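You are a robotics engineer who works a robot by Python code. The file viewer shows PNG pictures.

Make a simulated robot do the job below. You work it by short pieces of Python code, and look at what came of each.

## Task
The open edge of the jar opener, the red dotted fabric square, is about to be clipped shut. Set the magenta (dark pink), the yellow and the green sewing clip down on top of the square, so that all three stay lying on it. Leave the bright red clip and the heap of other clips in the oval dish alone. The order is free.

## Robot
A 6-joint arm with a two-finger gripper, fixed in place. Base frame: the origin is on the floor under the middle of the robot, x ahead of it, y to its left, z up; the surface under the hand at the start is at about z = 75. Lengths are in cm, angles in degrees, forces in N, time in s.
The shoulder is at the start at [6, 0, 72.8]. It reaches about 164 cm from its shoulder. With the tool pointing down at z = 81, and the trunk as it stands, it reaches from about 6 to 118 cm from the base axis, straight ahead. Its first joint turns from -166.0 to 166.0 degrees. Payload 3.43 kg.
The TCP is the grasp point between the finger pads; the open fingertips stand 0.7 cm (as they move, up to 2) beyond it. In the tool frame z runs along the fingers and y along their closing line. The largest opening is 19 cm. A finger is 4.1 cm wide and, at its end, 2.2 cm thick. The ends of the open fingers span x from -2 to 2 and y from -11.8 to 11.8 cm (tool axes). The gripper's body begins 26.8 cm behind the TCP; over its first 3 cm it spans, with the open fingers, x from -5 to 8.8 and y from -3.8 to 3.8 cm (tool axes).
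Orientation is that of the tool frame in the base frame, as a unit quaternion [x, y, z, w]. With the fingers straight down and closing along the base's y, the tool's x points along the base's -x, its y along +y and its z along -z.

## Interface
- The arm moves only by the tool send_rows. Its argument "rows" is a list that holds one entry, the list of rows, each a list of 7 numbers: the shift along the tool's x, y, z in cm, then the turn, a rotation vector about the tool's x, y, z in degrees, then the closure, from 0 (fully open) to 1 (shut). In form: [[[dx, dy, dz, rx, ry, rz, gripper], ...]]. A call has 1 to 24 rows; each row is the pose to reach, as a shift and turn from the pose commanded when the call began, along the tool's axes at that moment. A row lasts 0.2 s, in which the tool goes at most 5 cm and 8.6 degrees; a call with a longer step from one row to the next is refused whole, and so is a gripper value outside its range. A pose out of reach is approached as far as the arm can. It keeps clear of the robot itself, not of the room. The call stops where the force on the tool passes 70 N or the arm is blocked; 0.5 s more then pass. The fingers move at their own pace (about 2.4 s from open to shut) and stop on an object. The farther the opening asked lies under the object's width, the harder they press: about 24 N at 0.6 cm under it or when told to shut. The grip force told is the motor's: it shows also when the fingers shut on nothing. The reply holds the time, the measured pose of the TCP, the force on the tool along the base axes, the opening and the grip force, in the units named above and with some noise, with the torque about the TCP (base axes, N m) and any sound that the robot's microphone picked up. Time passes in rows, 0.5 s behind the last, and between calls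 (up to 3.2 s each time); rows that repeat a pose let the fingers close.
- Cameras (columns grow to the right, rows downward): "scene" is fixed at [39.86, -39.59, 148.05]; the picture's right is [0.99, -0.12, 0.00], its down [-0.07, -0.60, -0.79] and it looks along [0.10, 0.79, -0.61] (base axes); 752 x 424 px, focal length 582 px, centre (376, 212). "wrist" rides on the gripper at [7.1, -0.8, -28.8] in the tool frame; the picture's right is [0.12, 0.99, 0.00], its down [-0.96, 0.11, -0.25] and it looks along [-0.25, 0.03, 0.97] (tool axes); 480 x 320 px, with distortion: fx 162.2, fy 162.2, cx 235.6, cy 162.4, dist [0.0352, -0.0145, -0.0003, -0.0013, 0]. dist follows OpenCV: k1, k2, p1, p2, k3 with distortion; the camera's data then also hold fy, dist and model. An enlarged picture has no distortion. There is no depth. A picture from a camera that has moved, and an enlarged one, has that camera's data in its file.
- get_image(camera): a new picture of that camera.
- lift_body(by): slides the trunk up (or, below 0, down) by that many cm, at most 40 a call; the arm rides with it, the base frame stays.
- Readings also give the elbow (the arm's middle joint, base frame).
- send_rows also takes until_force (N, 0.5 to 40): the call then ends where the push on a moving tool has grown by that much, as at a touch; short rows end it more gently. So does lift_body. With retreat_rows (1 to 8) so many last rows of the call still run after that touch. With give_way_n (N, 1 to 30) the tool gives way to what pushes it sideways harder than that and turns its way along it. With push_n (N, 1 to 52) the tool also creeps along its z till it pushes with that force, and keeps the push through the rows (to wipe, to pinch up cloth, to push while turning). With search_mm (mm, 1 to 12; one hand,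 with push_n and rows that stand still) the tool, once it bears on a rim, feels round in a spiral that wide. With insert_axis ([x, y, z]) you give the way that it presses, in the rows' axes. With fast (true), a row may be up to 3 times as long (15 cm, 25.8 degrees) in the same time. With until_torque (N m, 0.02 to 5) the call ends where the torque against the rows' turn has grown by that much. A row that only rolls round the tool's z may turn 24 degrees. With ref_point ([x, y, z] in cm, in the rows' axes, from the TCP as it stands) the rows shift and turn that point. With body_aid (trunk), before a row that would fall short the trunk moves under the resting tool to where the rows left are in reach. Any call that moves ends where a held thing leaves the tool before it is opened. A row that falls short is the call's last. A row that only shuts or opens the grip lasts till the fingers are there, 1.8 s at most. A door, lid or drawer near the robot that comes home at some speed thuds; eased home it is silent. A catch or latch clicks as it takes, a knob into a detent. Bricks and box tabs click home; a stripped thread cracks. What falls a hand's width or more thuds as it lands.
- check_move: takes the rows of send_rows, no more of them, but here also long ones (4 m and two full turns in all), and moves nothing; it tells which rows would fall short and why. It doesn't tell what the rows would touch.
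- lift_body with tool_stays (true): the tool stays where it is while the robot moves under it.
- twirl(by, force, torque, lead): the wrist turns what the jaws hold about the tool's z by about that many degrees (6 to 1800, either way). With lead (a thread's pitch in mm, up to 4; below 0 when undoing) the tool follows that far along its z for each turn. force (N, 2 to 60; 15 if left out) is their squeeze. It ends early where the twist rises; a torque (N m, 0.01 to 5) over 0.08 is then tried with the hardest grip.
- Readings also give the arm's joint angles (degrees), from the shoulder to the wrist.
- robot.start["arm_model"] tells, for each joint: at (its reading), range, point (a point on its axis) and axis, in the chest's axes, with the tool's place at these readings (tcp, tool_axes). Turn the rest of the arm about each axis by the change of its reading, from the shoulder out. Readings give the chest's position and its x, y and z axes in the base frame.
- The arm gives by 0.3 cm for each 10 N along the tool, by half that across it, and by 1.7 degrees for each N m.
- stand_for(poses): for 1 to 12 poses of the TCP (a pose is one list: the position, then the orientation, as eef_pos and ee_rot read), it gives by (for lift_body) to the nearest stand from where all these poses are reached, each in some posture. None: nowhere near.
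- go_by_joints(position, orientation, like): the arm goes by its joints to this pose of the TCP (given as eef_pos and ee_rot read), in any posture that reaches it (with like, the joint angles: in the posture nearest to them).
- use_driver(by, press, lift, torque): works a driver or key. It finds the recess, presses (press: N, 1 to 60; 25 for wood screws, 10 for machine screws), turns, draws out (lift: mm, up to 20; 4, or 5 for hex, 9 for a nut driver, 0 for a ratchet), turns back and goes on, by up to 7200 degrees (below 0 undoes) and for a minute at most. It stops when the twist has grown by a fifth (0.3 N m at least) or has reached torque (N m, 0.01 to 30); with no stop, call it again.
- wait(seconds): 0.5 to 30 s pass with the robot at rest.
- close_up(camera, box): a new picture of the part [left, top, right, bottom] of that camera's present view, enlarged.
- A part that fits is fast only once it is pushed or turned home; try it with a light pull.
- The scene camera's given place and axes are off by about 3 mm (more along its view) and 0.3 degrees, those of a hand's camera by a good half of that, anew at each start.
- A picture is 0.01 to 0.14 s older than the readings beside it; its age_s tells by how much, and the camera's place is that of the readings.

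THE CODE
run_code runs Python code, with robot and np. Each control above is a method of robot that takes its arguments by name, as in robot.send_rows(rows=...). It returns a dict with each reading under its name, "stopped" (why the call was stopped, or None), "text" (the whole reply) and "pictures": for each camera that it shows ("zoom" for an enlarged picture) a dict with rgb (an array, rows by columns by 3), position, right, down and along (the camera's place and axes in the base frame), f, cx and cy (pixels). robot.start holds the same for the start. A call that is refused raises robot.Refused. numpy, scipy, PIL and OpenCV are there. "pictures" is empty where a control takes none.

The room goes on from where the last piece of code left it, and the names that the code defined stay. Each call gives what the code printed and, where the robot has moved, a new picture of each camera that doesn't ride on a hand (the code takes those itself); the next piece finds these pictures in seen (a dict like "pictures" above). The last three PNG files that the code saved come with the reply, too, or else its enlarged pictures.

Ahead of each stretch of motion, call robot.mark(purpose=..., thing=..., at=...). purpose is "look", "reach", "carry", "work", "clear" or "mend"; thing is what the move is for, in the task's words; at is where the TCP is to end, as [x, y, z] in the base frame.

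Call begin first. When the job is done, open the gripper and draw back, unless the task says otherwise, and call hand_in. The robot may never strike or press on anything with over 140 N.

Request:
begin()

```text
The code runs in /workdir/runs/start0.
time_s: 0.0
eef_pos: [58.85, 34.91, 96.54]
ee_rot: [-0.001, 1.0, 0.0, 0.0]
force: [-0.1, 0.2, 0.1]
wrist_torque: [0.03, 0.01, 0.02]
finger_gap: 18.98
gripper_force: 0.0
joint angles: [-33.4, 5.9, 0.0, 94.4, 0.0, 79.7, 33.3]
elbow: [16.03, 6.53, 142.64]
trunk travel left (down, up): [-10.3, 13.7]
chest position: [-0.07, 0.01, 72.67]
chest axes: [[1.0, 0.0004, 0.0], [-0.0004, 1.0, -0.0002], [0.0, 0.0002, 1.0]]
at 0 s; pictures: scene
```

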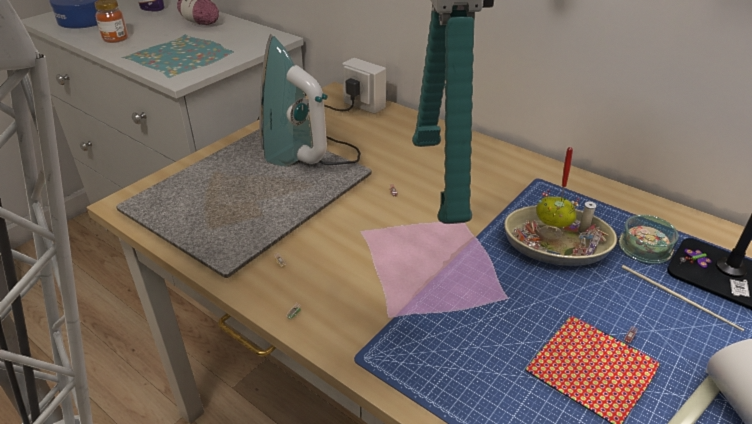

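```python
from PIL import Image
import json
print(robot.start.keys())
print({k:v for k,v in robot.start.items() if k not in ('pictures',)})
def save(p,name,scale=1):
    im=Image.fromarray(np.asarray(p['rgb']).astype(np.uint8))
    if scale!=1: im=im.resize((int(im.width*scale),int(im.height*scale)),Image.LANCZOS)
    im.save(name)
r=robot.get_image(camera='wrist'); w0=r['pictures']['wrist']; save(w0,'w0.png',2)
print({k:v for k,v in w0.items() if k!='rgb'})
r=robot.close_up(camera='scene',box=[240,160,440,340]); z1=r['pictures']['zoom']; save(z1,'z1.png')
print({k:v for k,v in z1.items() if k!='rgb'}, z1['rgb'].shape)
r=robot.close_up(camera='scene',box=[500,270,700,424]); z2=r['pictures']['zoom']; save(z2,'z2.png')
```

```text
dict_keys(['stopped', 'text', 'time_s', 'eef_pos', 'ee_rot', 'force', 'wrist_torque', 'finger_gap', 'gripper_force', 'joint angles', 'elbow', 'trunk travel left (down, up)', 'chest position', 'chest axes', 'pictures', 'arm_model'])
{'stopped': None, 'text': 'time_s: 0.0\neef_pos: [58.85, 34.91, 96.54]\nee_rot: [-0.001, 1.0, 0.0, 0.0]\nforce: [-0.1, 0.2, 0.1]\nwrist_torque: [0.03, 0.01, 0.02]\nfinger_gap: 18.98\ngripper_force: 0.0\njoint angles: [-33.4, 5.9, 0.0, 94.4, 0.0, 79.7, 33.3]\nelbow: [16.03, 6.53, 142.64]\ntrunk travel left (down, up): [-10.3, 13.7]\nchest position: [-0.07, 0.01, 72.67]\nchest axes: [[1.0, 0.0004, 0.0], [-0.0004, 1.0, -0.0002], [0.0, 0.0002, 1.0]]', 'time_s': 0.0, 'eef_pos': [58.85, 34.91, 96.54], 'ee_rot': [-0.001, 1.0, 0.0, 0.0], 'force': [-0.1, 0.2, 0.1], 'wrist_torque': [0.03, 0.01, 0.02], 'finger_gap': 18.98, 'gripper_force': 0.0, 'joint angles': [-33.4, 5.9, 0.0, 94.4, 0.0, 79.7, 33.3], 'elbow': [16.03, 6.53, 142.64], 'trunk travel left (down, up)': [-10.3, 13.7], 'chest position': [-0.07, 0.01, 72.67], 'chest axes':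 [[1.0, 0.0004, 0.0], [-0.0004, 1.0, -0.0002], [0.0, 0.0002, 1.0]], 'arm_model': {'at': [-33.35, 5.92, 0.0, 94.41, 0.0, 79.68, 33.32], 'range': [[-164.0, 164.0], [-84.0, 118.0], [0.0, 0.0], [2.0, 147.0], [-164.0, 164.0], [-115.0, 115.0], [-172.0, 172.0]], 'point': [[6.0, -0.01, -21.43], [6.0, -0.01, 0.01], [7.82, 1.19, 21.12], [16.04, 6.59, 69.9], [30.23, 15.93, 71.65], [58.86, 34.77, 65.4], [58.86, 34.77, 58.4]], 'axis': [[0.0, 0.0002, -1.0], [-0.5498, 0.8353, 0.0001], [0.0, 0.0, 0.0], [-0.5498, 0.8353, 0.0001], [0.8218, 0.5409, -0.1792], [-0.5498, 0.8353, 0.0001], [0.0, 0.0001, -1.0]], 'slides': [False, False, False, False, False, False, False], 'tcp': [58.87, 34.78, 23.9], 'tool_axes': [[-1.0, -0.0005, 0.0], [-0.0005, 1.0, 0.0001], [0.0, 0.0001, -1.0]]}}
{'position': array([ 51.94,  33.98, 125.4 ]), 'right': array([-1.195e-01,  9.929e-01, -3.000e-04]), 'down': array([0.9617, 0.1158, 0.2484]), 'along': array([ 0.2466,  0.0294, -0.9686]), 'f': 162.2, 'cx': 235.6, 'cy': 162.4, 'fy': 162.2, 'dist': array([ 0.0352, -0.0145, -0.0003, -0.0013,  0.    ]), 'model': 'radial', 'age_s': 0.033}
{'position': array([ 39.86, -39.59, 148.05]), 'right': array([ 0.9927, -0.1203,  0.    ]), 'down': array([-0.0731, -0.6032, -0.7942]), 'along': array([ 0.0955,  0.7885, -0.6076]), 'f': 1372.0, 'cx': 460.8, 'cy': 122.5, 'age_s': 0.042} (424, 752, 3)
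at 0 s; pictures: w0.png, z1.png, z2.png
```

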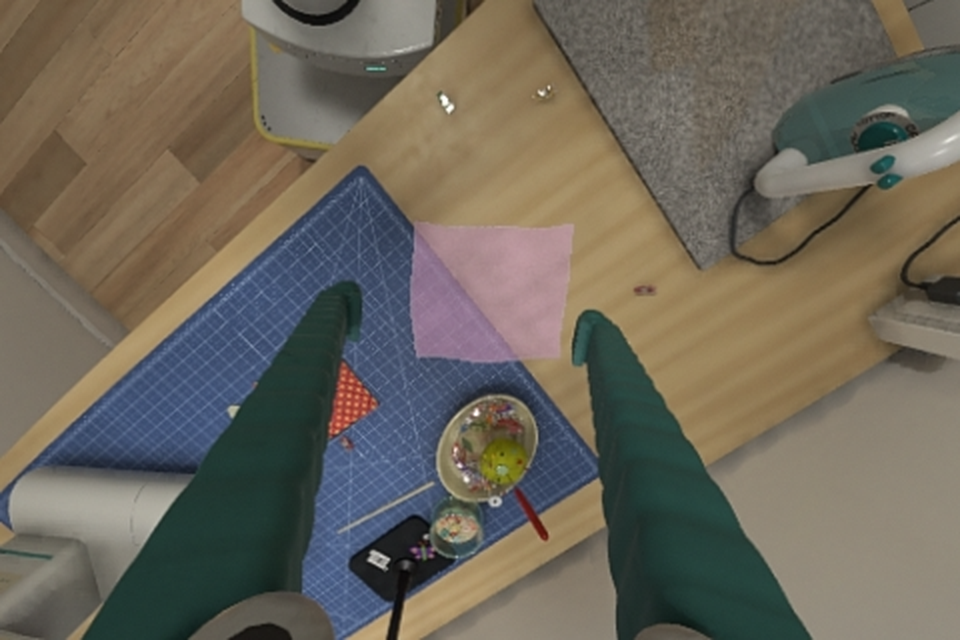

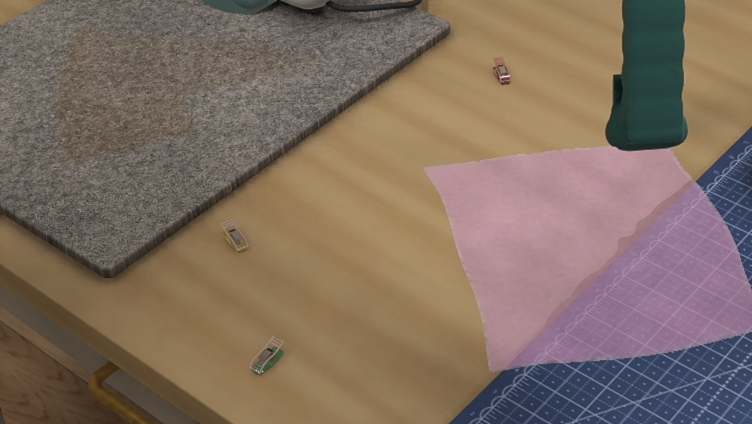

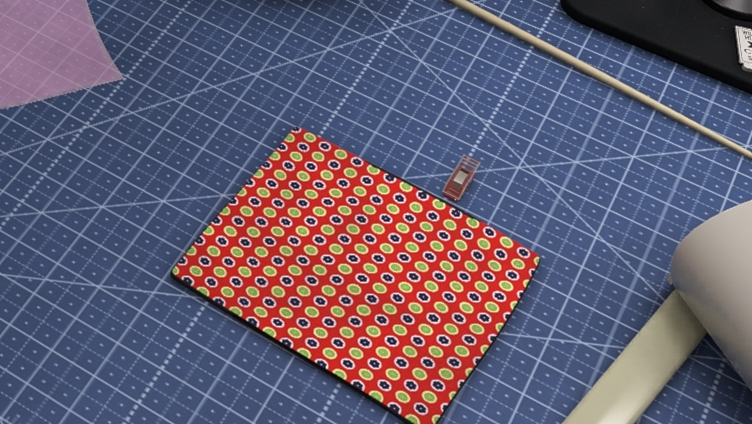

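```python
from PIL import ImageDraw
Z={}
def zoom(cam,u,v,w,key):
    h=w*424/752 if cam=='scene' else w*2/3
    r=robot.close_up(camera=cam,box=[u-w/2,v-h/2,u+w/2,v+h/2]); p=r['pictures']['zoom']; Z[key]=p
    print(key,{k:(np.round(v,4) if isinstance(v,np.ndarray) else v) for k,v in p.items() if k!='rgb'},p['rgb'].shape)
    return p
ims=[]
for k,(u,v) in dict(m=(394,190),y=(280,261),g=(294,312),r=(631,334)).items():
    p=zoom('scene',u,v,80,'s'+k)
    ims.append(np.asarray(p['rgb'])[:,176:576])
Image.fromarray(np.vstack([np.hstack(ims[:2]),np.hstack(ims[2:])])).save('sc.png')
ims=[]
for k,(u,v) in dict(m=(322,145),y=(271,46),g=(223,51),r=(173,221)).items():
    p=zoom('wrist',u,v,48,'w'+k)
    ims.append(np.asarray(p['rgb']))
Image.fromarray(np.vstack([np.hstack(ims[:2]),np.hstack(ims[2:])])).save('wr.png')
```

```text
sm {'position': array([ 39.86, -39.59, 148.05]), 'right': array([ 0.9927, -0.1203,  0.    ]), 'down': array([-0.0731, -0.6032, -0.7942]), 'along': array([ 0.0955,  0.7885, -0.6076]), 'f': 5463.8, 'cx': 207.2, 'cy': 418.4, 'age_s': 0.042} (424, 752, 3)
sy {'position': array([ 39.86, -39.59, 148.05]), 'right': array([ 0.9927, -0.1203,  0.    ]), 'down': array([-0.0731, -0.6032, -0.7942]), 'along': array([ 0.0955,  0.7885, -0.6076]), 'f': 5463.8, 'cx': 1276.5, 'cy': -247.6, 'age_s': 0.042} (424, 752, 3)
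sg {'position': array([ 39.86, -39.59, 148.05]), 'right': array([ 0.9927, -0.1203,  0.    ]), 'down': array([-0.0731, -0.6032, -0.7942]), 'along': array([ 0.0955,  0.7885, -0.6076]), 'f': 5463.8, 'cx': 1145.2, 'cy': -726.1, 'age_s': 0.042} (424, 752, 3)
sr {'position': array([ 39.86, -39.59, 148.05]), 'right': array([ 0.9927, -0.1203,  0.    ]), 'down': array([-0.0731, -0.6032, -0.7942]), 'along': array([ 0.0955,  0.7885, -0.6076]), 'f': 5463.8, 'cx': -2016.0, 'cy': -932.4, 'age_s': 0.042} (424, 752, 3)
wm {'position': array([ 51.94,  33.98, 125.4 ]), 'right': array([-1.195e-01,  9.929e-01, -3.000e-04]), 'down': array([0.9617, 0.1158, 0.2484]), 'along': array([ 0.2466,  0.0294, -0.9686]), 'f': 1627.7, 'cx': -619.6, 'cy': 333.3, 'age_s': 0.033} (320, 480, 3)
wy {'position': array([ 51.94,  33.98, 125.4 ]), 'right': array([-1.195e-01,  9.929e-01, -3.000e-04]), 'down': array([0.9617, 0.1158, 0.2484]), 'along': array([ 0.2466,  0.0294, -0.9686]), 'f': 1644.0, 'cx': -115.5, 'cy': 1321.4, 'age_s': 0.033} (320, 480, 3)
wg {'position': array([ 51.94,  33.98, 125.4 ]), 'right': array([-1.195e-01,  9.929e-01, -3.000e-04]), 'down': array([0.9617, 0.1158, 0.2484]), 'along': array([ 0.2466,  0.0294, -0.9686]), 'f': 1640.7, 'cx': 364.7, 'cy': 1270.6, 'age_s': 0.033} (320, 480, 3)
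wr {'position': array([ 51.94,  33.98, 125.4 ]), 'right': array([-1.195e-01,  9.929e-01, -3.000e-04]), 'down': array([0.9617, 0.1158, 0.2484]), 'along': array([ 0.2466,  0.0294, -0.9686]), 'f': 1632.6, 'cx': 862.7, 'cy': -424.2, 'age_s': 0.033} (320, 480, 3)
at 0 s; pictures: sc.png, wr.png
```

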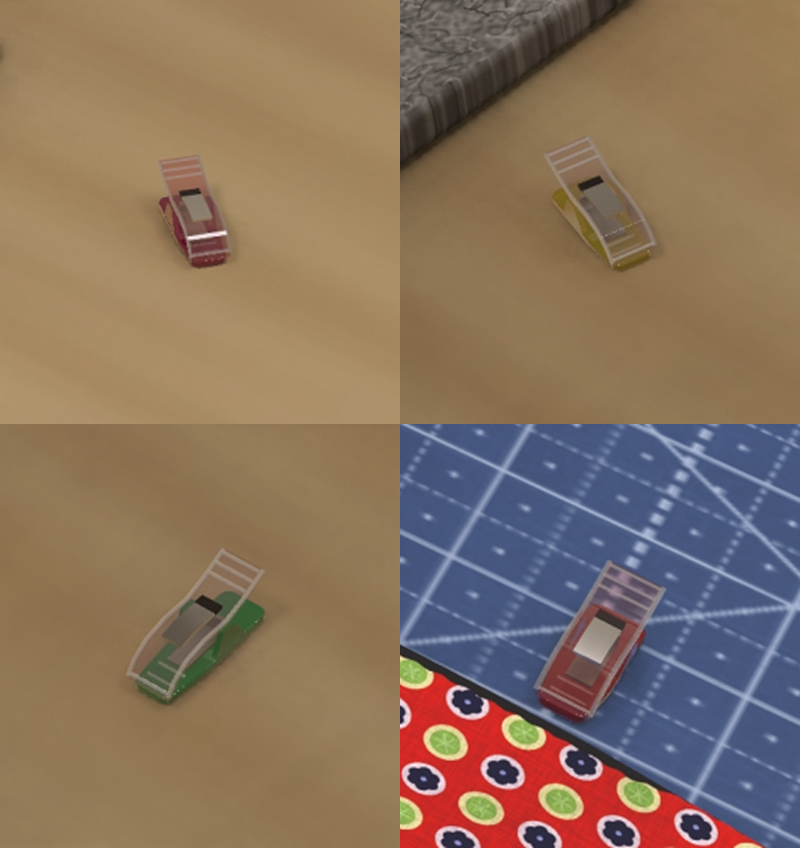

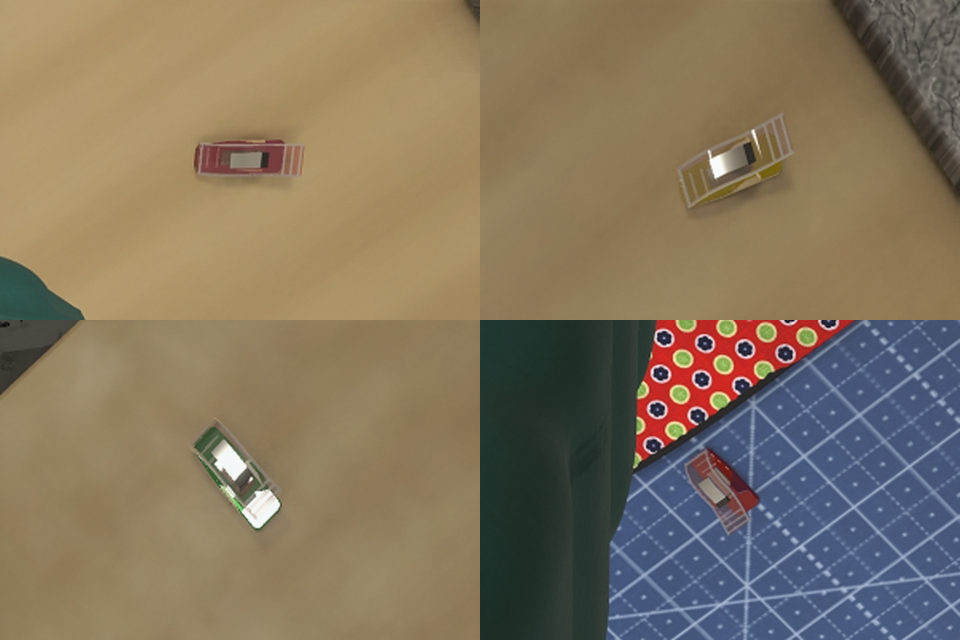

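```python
def ray(p,u,v):
    d=np.array(p['along'])+np.array(p['right'])*(u-p['cx'])/p['f']+np.array(p['down'])*(v-p['cy'])/p['f']
    return np.array(p['position'],float),d/np.linalg.norm(d)
def onz(p,u,v,z):
    o,d=ray(p,u,v); return o+d*(z-o[2])/d[2]
def tri(*obs):
    A=np.zeros((3,3));b=np.zeros(3);R=[]
    for p,u,v in obs:
        o,d=ray(p,u,v);M=np.eye(3)-np.outer(d,d);A+=M;b+=M@o;R.append((M,o))
    x=np.linalg.solve(A,b); return x,[round(float(np.linalg.norm(M@(x-o))),3) for M,o in R]
def proj(p,X):
    d=np.array(X,float)-p['position'];z=d@p['along'];return np.array([p['cx']+p['f']*(d@p['right'])/z,p['cy']+p['f']*(d@p['down'])/z])
np.set_printoptions(precision=2,suppress=True)
for k,a,b in [('m',(366,192),(265,160)),('y',(367,184),(270,153)),('g',(384,181),(248,160)),('r',(385,195),(242,181))]:
    print(k,tri((Z['s'+k],*a),(Z['w'+k],*b)))
for k in 'myg':
    a=Image.fromarray(np.asarray(Z['s'+k]['rgb'])[92:332,256:496]).resize((720,720),Image.LANCZOS)
    b=Image.fromarray(np.asarray(Z['w'+k]['rgb'])[70:250,160:340]).resize((720,720),Image.LANCZOS)
    Image.fromarray(np.hstack([np.asarray(a),np.asarray(b)])).save(f'c_{k}.png')
for c in [(296,127),(540,258),(172,272),(428,432)]:
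    print(onz(z2,*c,75.5))
```

```text
m (array([55.79, 61.4 , 76.39]), [0.051, 0.051])
y (array([31.89, 41.73, 76.33]), [0.122, 0.122])
g (array([34.66, 28.83, 76.21]), [0.145, 0.145])
r (array([87.83, 17.03, 76.67]), [0.138, 0.138])
[79.99 22.39 75.5 ]
[89.72 11.44 75.5 ]
[69.12 12.98 75.5 ]
[78.72  1.96 75.5 ]
at 0 s; pictures: c_m.png, c_y.png, c_g.png
```

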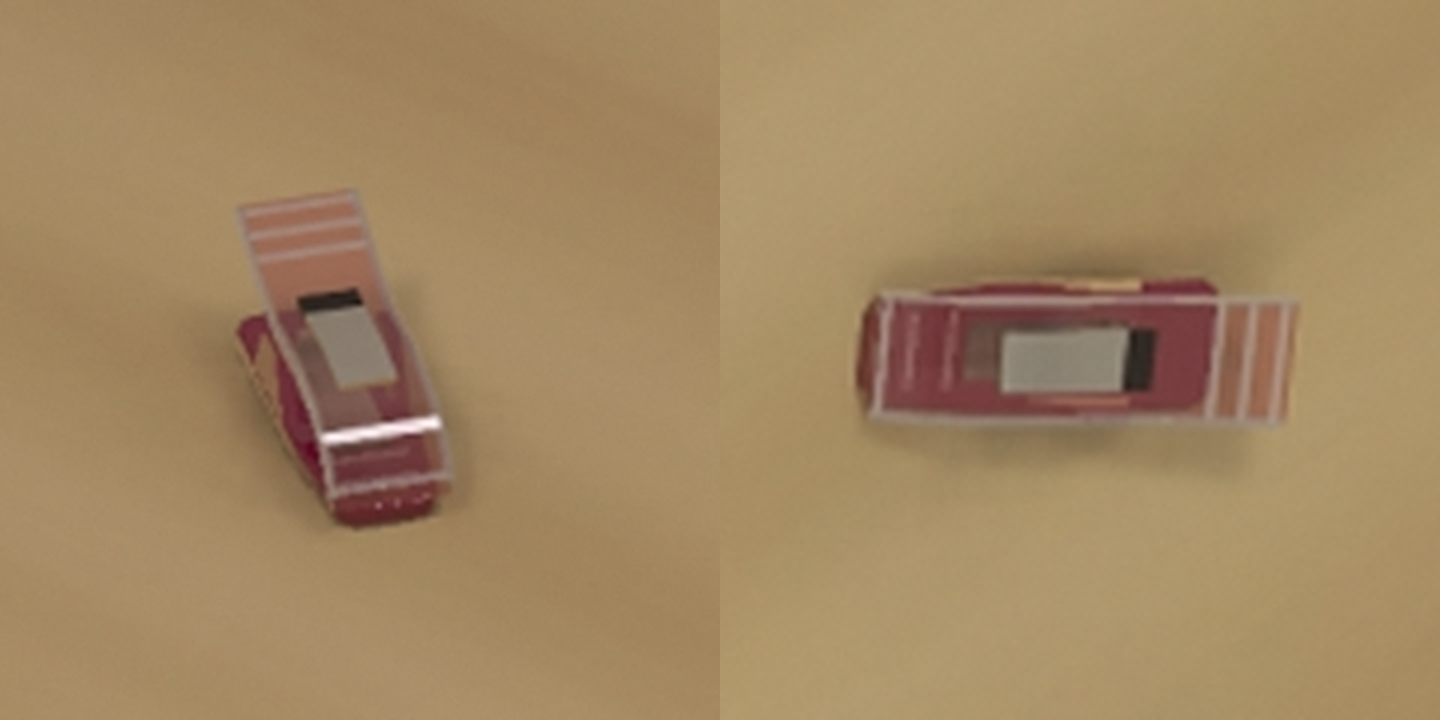

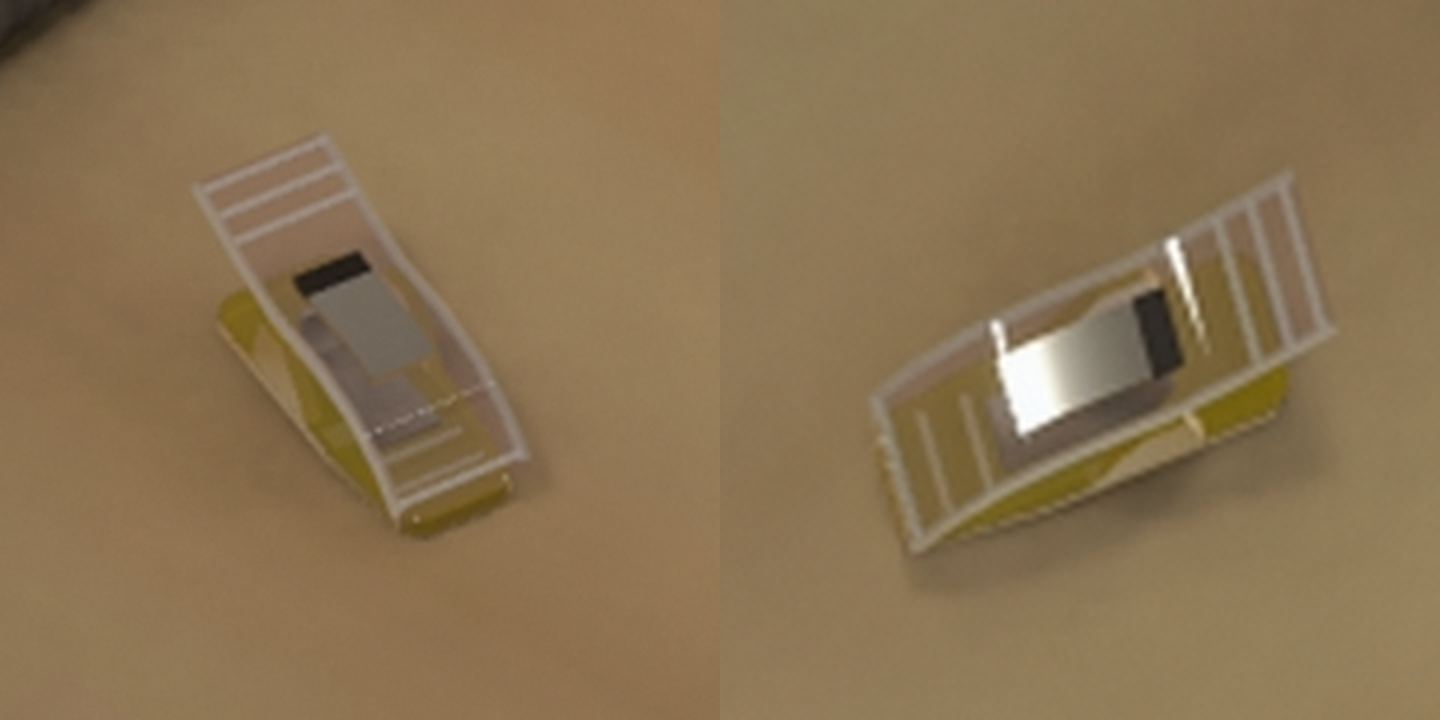

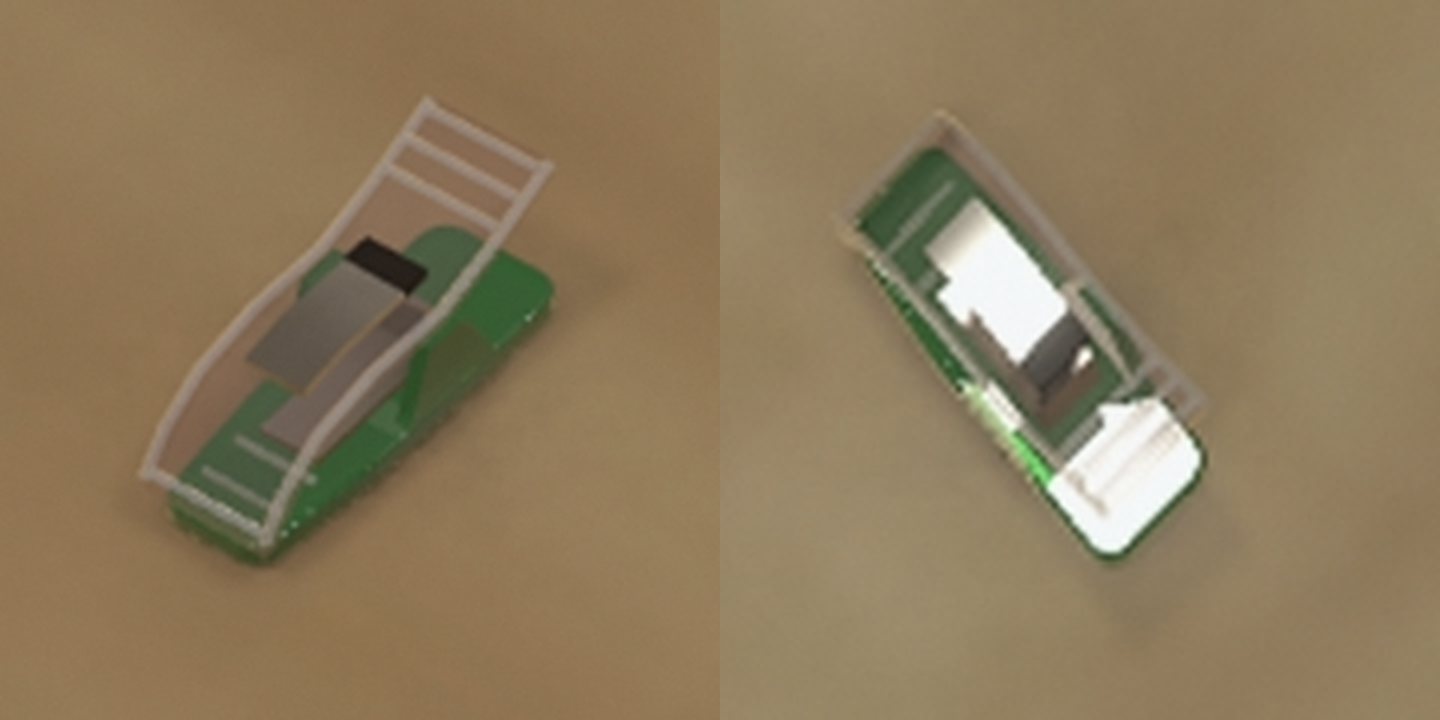

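```python
C={'m':[((238,208),(1299,301)),((358,189),(1287,424)),((330,494),(880,295)),((452,478),(871,414))],
'y':[((193,188),(1290,173)),((327,134),(1335,330)),((397,513),(871,400)),((526,456),(916,552))],
'g':[((427,98),(1205,403)),((553,165),(1103,512)),((142,474),(942,113)),((268,545),(838,222))]}
CL={}
for k,c in C.items():
    P=[]
    for a,b in c:
        x,e=tri((Z['s'+k],256+a[0]/3,92+a[1]/3),(Z['w'+k],160+(b[0]-720)/4,70+b[1]/4));P.append(x);print(k,x,e)
    P=np.array(P);ax=P[:2].mean(0)-P[2:].mean(0)
    CL[k]=P
    print(' centre',P.mean(0),'heading',np.degrees(np.arctan2(ax[1],ax[0])),'len',np.linalg.norm(ax[:2]),'w',np.linalg.norm(P[0]-P[1]),np.linalg.norm(P[2]-P[3]))
s0=robot.start['pictures']['scene']
for n,(u,v,z) in dict(matc1=(226,273,76.3),matc2=(371,171,76.3),tblc=(87,208,75),iron=(300,165,76.3),plug=(365,110,78),dish=(560,245,77),machine=(712,365,95),cutc=(355,360,75)).items(): print(n,onz(s0,u,v,z))
p=zoom('scene',442,170,230,'fing'); save(p,'f.png')
p=zoom('scene',660,360,180,'mach'); save(p,'mach.png')
r=robot.close_up(camera='wrist',box=[0,170,225,320]); Z['wmach']=r['pictures']['zoom']; save(Z['wmach'],'wm.png',2)
```

```text
m [55.2  62.33 76.65] [0.042, 0.042]
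m [56.14 62.48 76.65] [0.027, 0.027]
m [55.56 59.6  75.88] [0.072, 0.072]
m [56.5  59.78 75.82] [0.047, 0.047]
 centre [55.85 61.04 76.25] heading 97.52833311179542 len 2.7387909490084286 w 0.9450339829671113 0.9507346799024132
y [31.02 42.36 76.62] [0.133, 0.133]
y [31.87 42.81 76.62] [0.119, 0.119]
y [32.28 39.99 75.79] [0.131, 0.131]
y [33.11 40.43 75.79] [0.136, 0.136]
 centre [32.07 41.4  76.2 ] heading 117.78654032850419 len 2.681090406829351 w 0.9603189725389032 0.9430706668088964
g [34.96 29.77 76.64] [0.141, 0.141]
g [35.67 29.16 76.62] [0.124, 0.124]
g [33.19 27.79 75.76] [0.136, 0.136]
g [33.91 27.16 75.75] [0.122, 0.122]
 centre [34.43 28.47 76.19] heading 48.43893190271 len 2.665715051089803 w 0.9386765544199699 0.9551524526714563
matc1 [22.43 38.97 76.3 ]
matc2 [51.84 68.61 76.3 ]
tblc [-8.24 63.81 75.  ]
iron [36.15 73.   76.3 ]
plug [53.25 94.43 78.  ]
dish [83.95 38.4  77.  ]
machine [82.04 -3.15 95.  ]
cutc [43.57 18.13 75.  ]
fing {'position': array([ 39.86, -39.59, 148.05]), 'right': array([ 0.99, -0.12,  0.  ]), 'down': array([-0.07, -0.6 , -0.79]), 'along': array([ 0.1 ,  0.79, -0.61]), 'f': 1904.4, 'cx': 160.2, 'cy': 349.3, 'age_s': 0.042} (424, 752, 3)
mach {'position': array([ 39.86, -39.59, 148.05]), 'right': array([ 0.99, -0.12,  0.  ]), 'down': array([-0.07, -0.6 , -0.79]), 'along': array([ 0.1 ,  0.79, -0.61]), 'f': 2433.4, 'cx': -810.5, 'cy': -406.3, 'age_s': 0.042} (424, 752, 3)
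at 0 s; pictures: f.png, mach.png, wm.png
```

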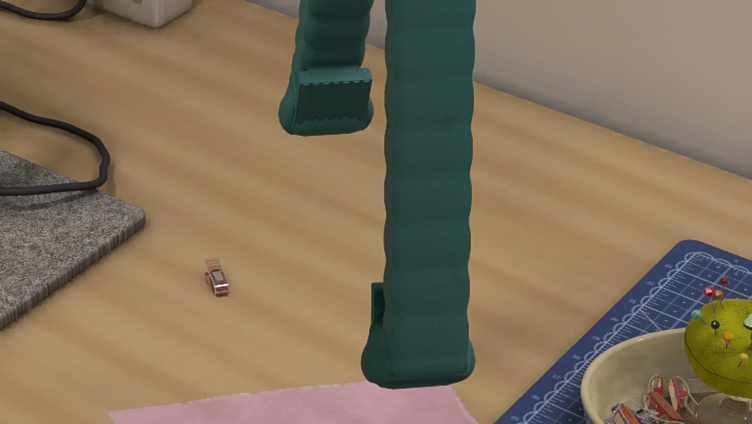

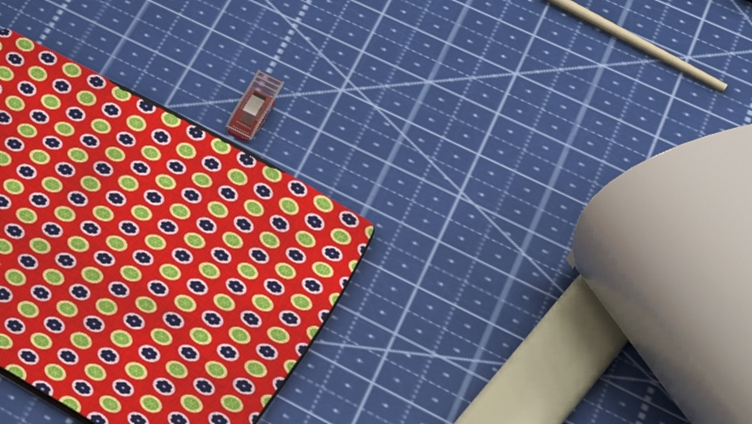

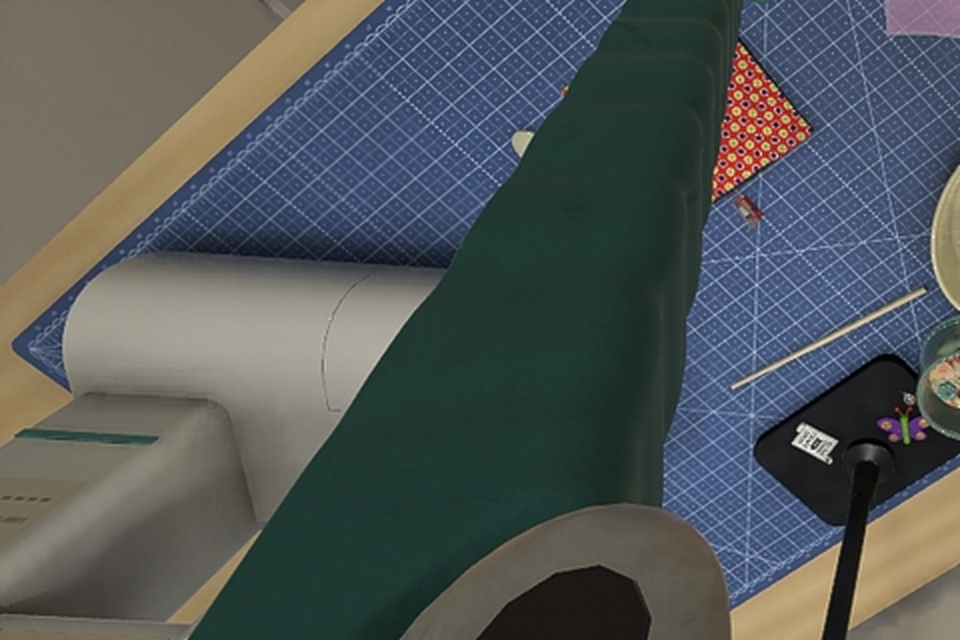

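```python
from scipy.spatial.transform import Rotation as Rot
from scipy.interpolate import BPoly
R0=np.diag([-1.,1,-1])
def Ry(yaw): return Rot.from_euler('z',yaw,degrees=True).as_matrix()@R0
cmd=dict(p=np.array(robot.start['eef_pos'],float),yaw=0.03,g=0.0)
def clo(gap): return float(np.clip(1-gap/19.0,0,1))
def torows(poses):
    Rc=Ry(cmd['yaw']);rows=[]
    for p,yaw,g in poses:
        d=Rc.T@(np.array(p)-cmd['p'])
        rows.append([*map(float,d),0.,0.,float(-(yaw-cmd['yaw'])),float(g)])
    return rows
def prof(n,a=0.3):
    t=(np.arange(400)+.5)/400
    v=np.minimum(1,np.minimum(t,1-t)/a); v=np.sin(v*np.pi/2)**1.5
    s=np.r_[0,np.cumsum(v)];s/=s[-1]
    return np.interp(np.arange(1,n+1)/n,np.linspace(0,1,401),s)
def curve(ctrl,yaw,g,vmax=4.4,wmax=8.0,yr=(0,1),gr=(0,1),nmin=3):
    P=np.array([cmd['p'],*ctrl],float)
    B=BPoly(P[:,None,:],[0,1])(np.linspace(0,1,600))
    L=np.r_[0,np.cumsum(np.linalg.norm(np.diff(B,axis=0),axis=1))]
    for n in range(nmin,25):
        s=prof(n,min(0.5,4.5/n))
        X=np.array([np.interp(s*L[-1],L,B[:,i]) for i in range(3)]).T
        Y=cmd['yaw']+(yaw-cmd['yaw'])*np.clip((s-yr[0])/(yr[1]-yr[0]),0,1)
        G=cmd['g']+(g-cmd['g'])*np.clip((s-gr[0])/(gr[1]-gr[0]),0,1)
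        dv=np.linalg.norm(np.diff(np.vstack([cmd['p'],X]),axis=0),axis=1).max();dw=np.abs(np.diff(np.r_[cmd['yaw'],Y])).max()
        if dv<=vmax and dw<=wmax: break
    print('rows',n,'len',round(L[-1],1),'max step',round(dv,2),round(dw,2))
    return list(zip(X,Y,G))
def run(poses,**kw):
    r=robot.send_rows(rows=[torows(poses)],**kw)
    print(r['text'])
    if r['stopped'] is None:
        cmd.update(p=np.array(poses[-1][0],float),yaw=float(poses[-1][1]),g=float(poses[-1][2]))
    else:
        print('STOPPED',r['stopped'])
        M=Rot.from_quat(r['ee_rot']).as_matrix()@R0.T
        cmd.update(p=np.array(r['eef_pos'],float),yaw=float(np.degrees(np.arctan2(M[1,0],M[0,0]))))
    return r
def zat(cam,X,w,key):
    p=robot.get_image(camera=cam)['pictures'][cam]
    u,v=proj(p,X); h=w*424/752 if cam=='scene' else w*2/3
    z=robot.close_up(camera=cam,box=[float(u-w/2),float(v-h/2),float(u+w/2),float(v+h/2)])['pictures']['zoom'];Z[key]=z;return z
tgt=np.array([55.85,61.04,80.5])
poses=curve([[57,52,94],tgt+[0,0,7],tgt],97.5,clo(4.0),yr=(0,0.93),gr=(0,0.75))
print(robot.check_move(rows=[torows(poses)])['text'])
robot.mark(purpose='reach',thing='magenta sewing clip',at=[55.85,61.04,77.2])
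r=run(poses)
save(zat('scene',[55.85,61.04,78],110,'s1'),'a.png',2)
save(zat('wrist',[55.85,61.04,77.5],70,'w1'),'b.png',3)
w=robot.get_image(camera='wrist')['pictures']['wrist'];save(w,'c.png',2)
```

```text
rows 18 len 33.0 max step 2.36 7.48
every row is in reach
time_s: 4.0
eef_pos: [55.82, 61.04, 80.54]
ee_rot: [0.751, -0.66, 0.002, 0.0]
force: [-0.1, 0.5, -0.7]
wrist_torque: [-0.01, -0.01, -0.02]
finger_gap: 4.04
gripper_force: 0.1
joint angles: [-50.9, 20.8, 0.0, 91.6, -0.3, 67.6, -46.4]
elbow: [24.78, 23.02, 137.12]
joints allow a turn about the tool's z of: [220.0, -120.0]
trunk travel left (down, up): [-10.3, 13.7]
chest position: [-0.07, 0.03, 72.67]
chest axes: [[1.0, 0.0, -0.0001], [0.0, 1.0, -0.0003], [0.0001, 0.0003, 1.0]]
at 4 s; pictures: scene, a.png, b.png, c.png
```

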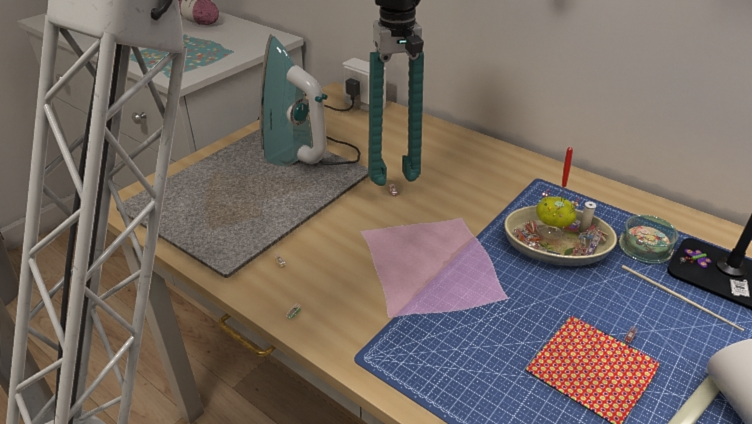

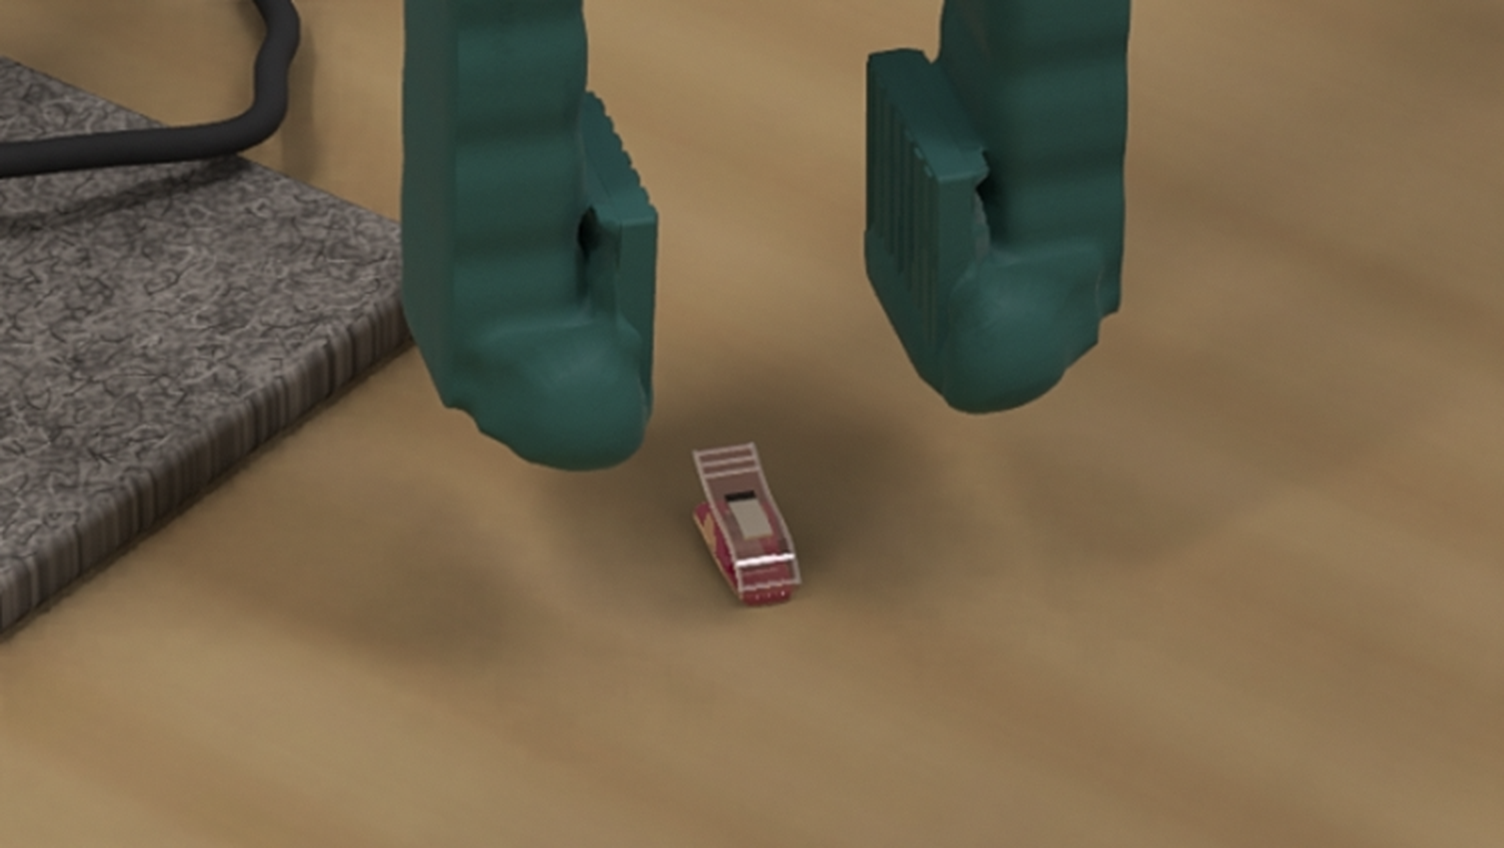

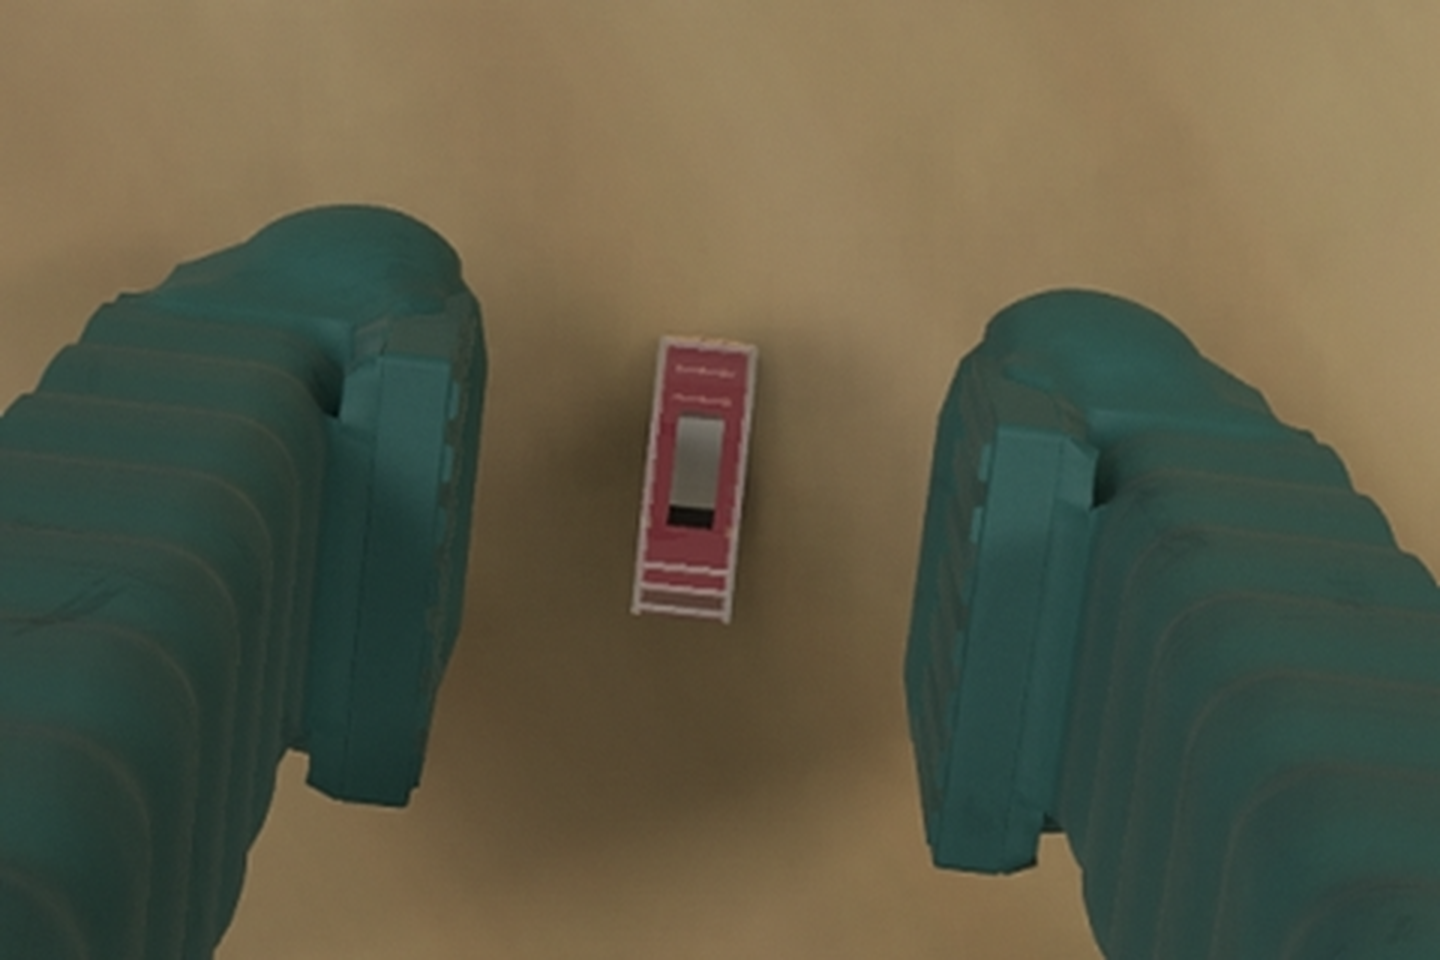

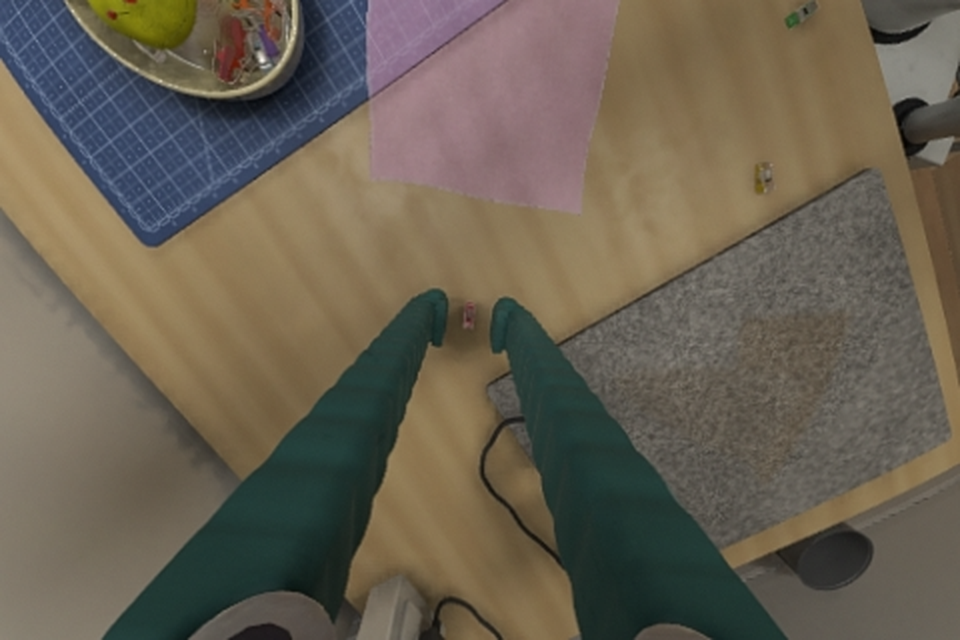

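```python
w1=Z['w1'];s1=Z['s1']
W=[(729,623),(633,613),(758,346),(661,337)]
for (a,b),c in zip(C['m'],W):
    A=(Z['sm'],256+a[0]/3,92+a[1]/3);B=(Z['wm'],160+(b[0]-720)/4,70+b[1]/4);D=(w1,c[0]/3,c[1]/3)
    print('s+w1',*tri(A,D),' w0+w1',*tri(B,D))
pa=tri((s1,938/2,182/2),(w1,449/3,366/3));pb=tri((s1,656/2,218/2),(w1,998/3,428/3))
M=Rot.from_quat(r['ee_rot']).as_matrix();E=np.array(r['eef_pos'])
for x,e in (pa,pb): print(x,e,M.T@(x-E))
im=Image.open('a.png');d=ImageDraw.Draw(im)
for y in(-2,2):
    pts=[tuple(2*proj(s1,E+M@np.array([x,y,z]))) for x,z in[(-2,0),(2,0),(2,2),(-2,2),(-2,0)]];d.line(pts,fill='yellow')
    pts=[tuple(2*proj(s1,E+M@np.array([x,yy,2]))) for x,yy in[(-2,y),(2,y),(2,y*2.1),(-2,y*2.1),(-2,y)]];d.line(pts,fill='red')
im.save('a2.png')
im=Image.open('b.png');d=ImageDraw.Draw(im)
for y in(-2,2):
    pts=[tuple(3*proj(w1,E+M@np.array([x,y,z]))) for x,z in[(-2,0),(2,0),(2,2),(-2,2),(-2,0)]];d.line(pts,fill='yellow')
im.save('b2.png')
a=zat('wrist',CL['y'].mean(0),40,'w1y');b=zat('wrist',CL['g'].mean(0)+[0,1.5,0],40,'w1g')
Image.fromarray(np.hstack([a['rgb'],b['rgb']])).resize((1920,640),Image.LANCZOS).save('c2.png')
```

```text
s+w1 [55.27 62.73 76.36] [0.046, 0.046]  w0+w1 [55.29 62.88 75.71] [0.022, 0.022]
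s+w1 [56.23 62.87 76.36] [0.059, 0.059]  w0+w1 [56.26 63.05 75.66] [0.007, 0.007]
s+w1 [55.63 60.03 75.56] [0.072, 0.072]  w0+w1 [55.69 60.12 74.87] [0.025, 0.025]
s+w1 [56.6  60.19 75.51] [0.084, 0.084]  w0+w1 [56.65 60.31 74.78] [0.015, 0.015]
[58.39 59.46 83.26] [0.055, 0.055] [ 1.91 -2.35 -2.71]
[54.05 58.86 83.33] [0.06, 0.06] [ 1.94  2.03 -2.79]
at 4 s; pictures: a2.png, b2.png, c2.png
```

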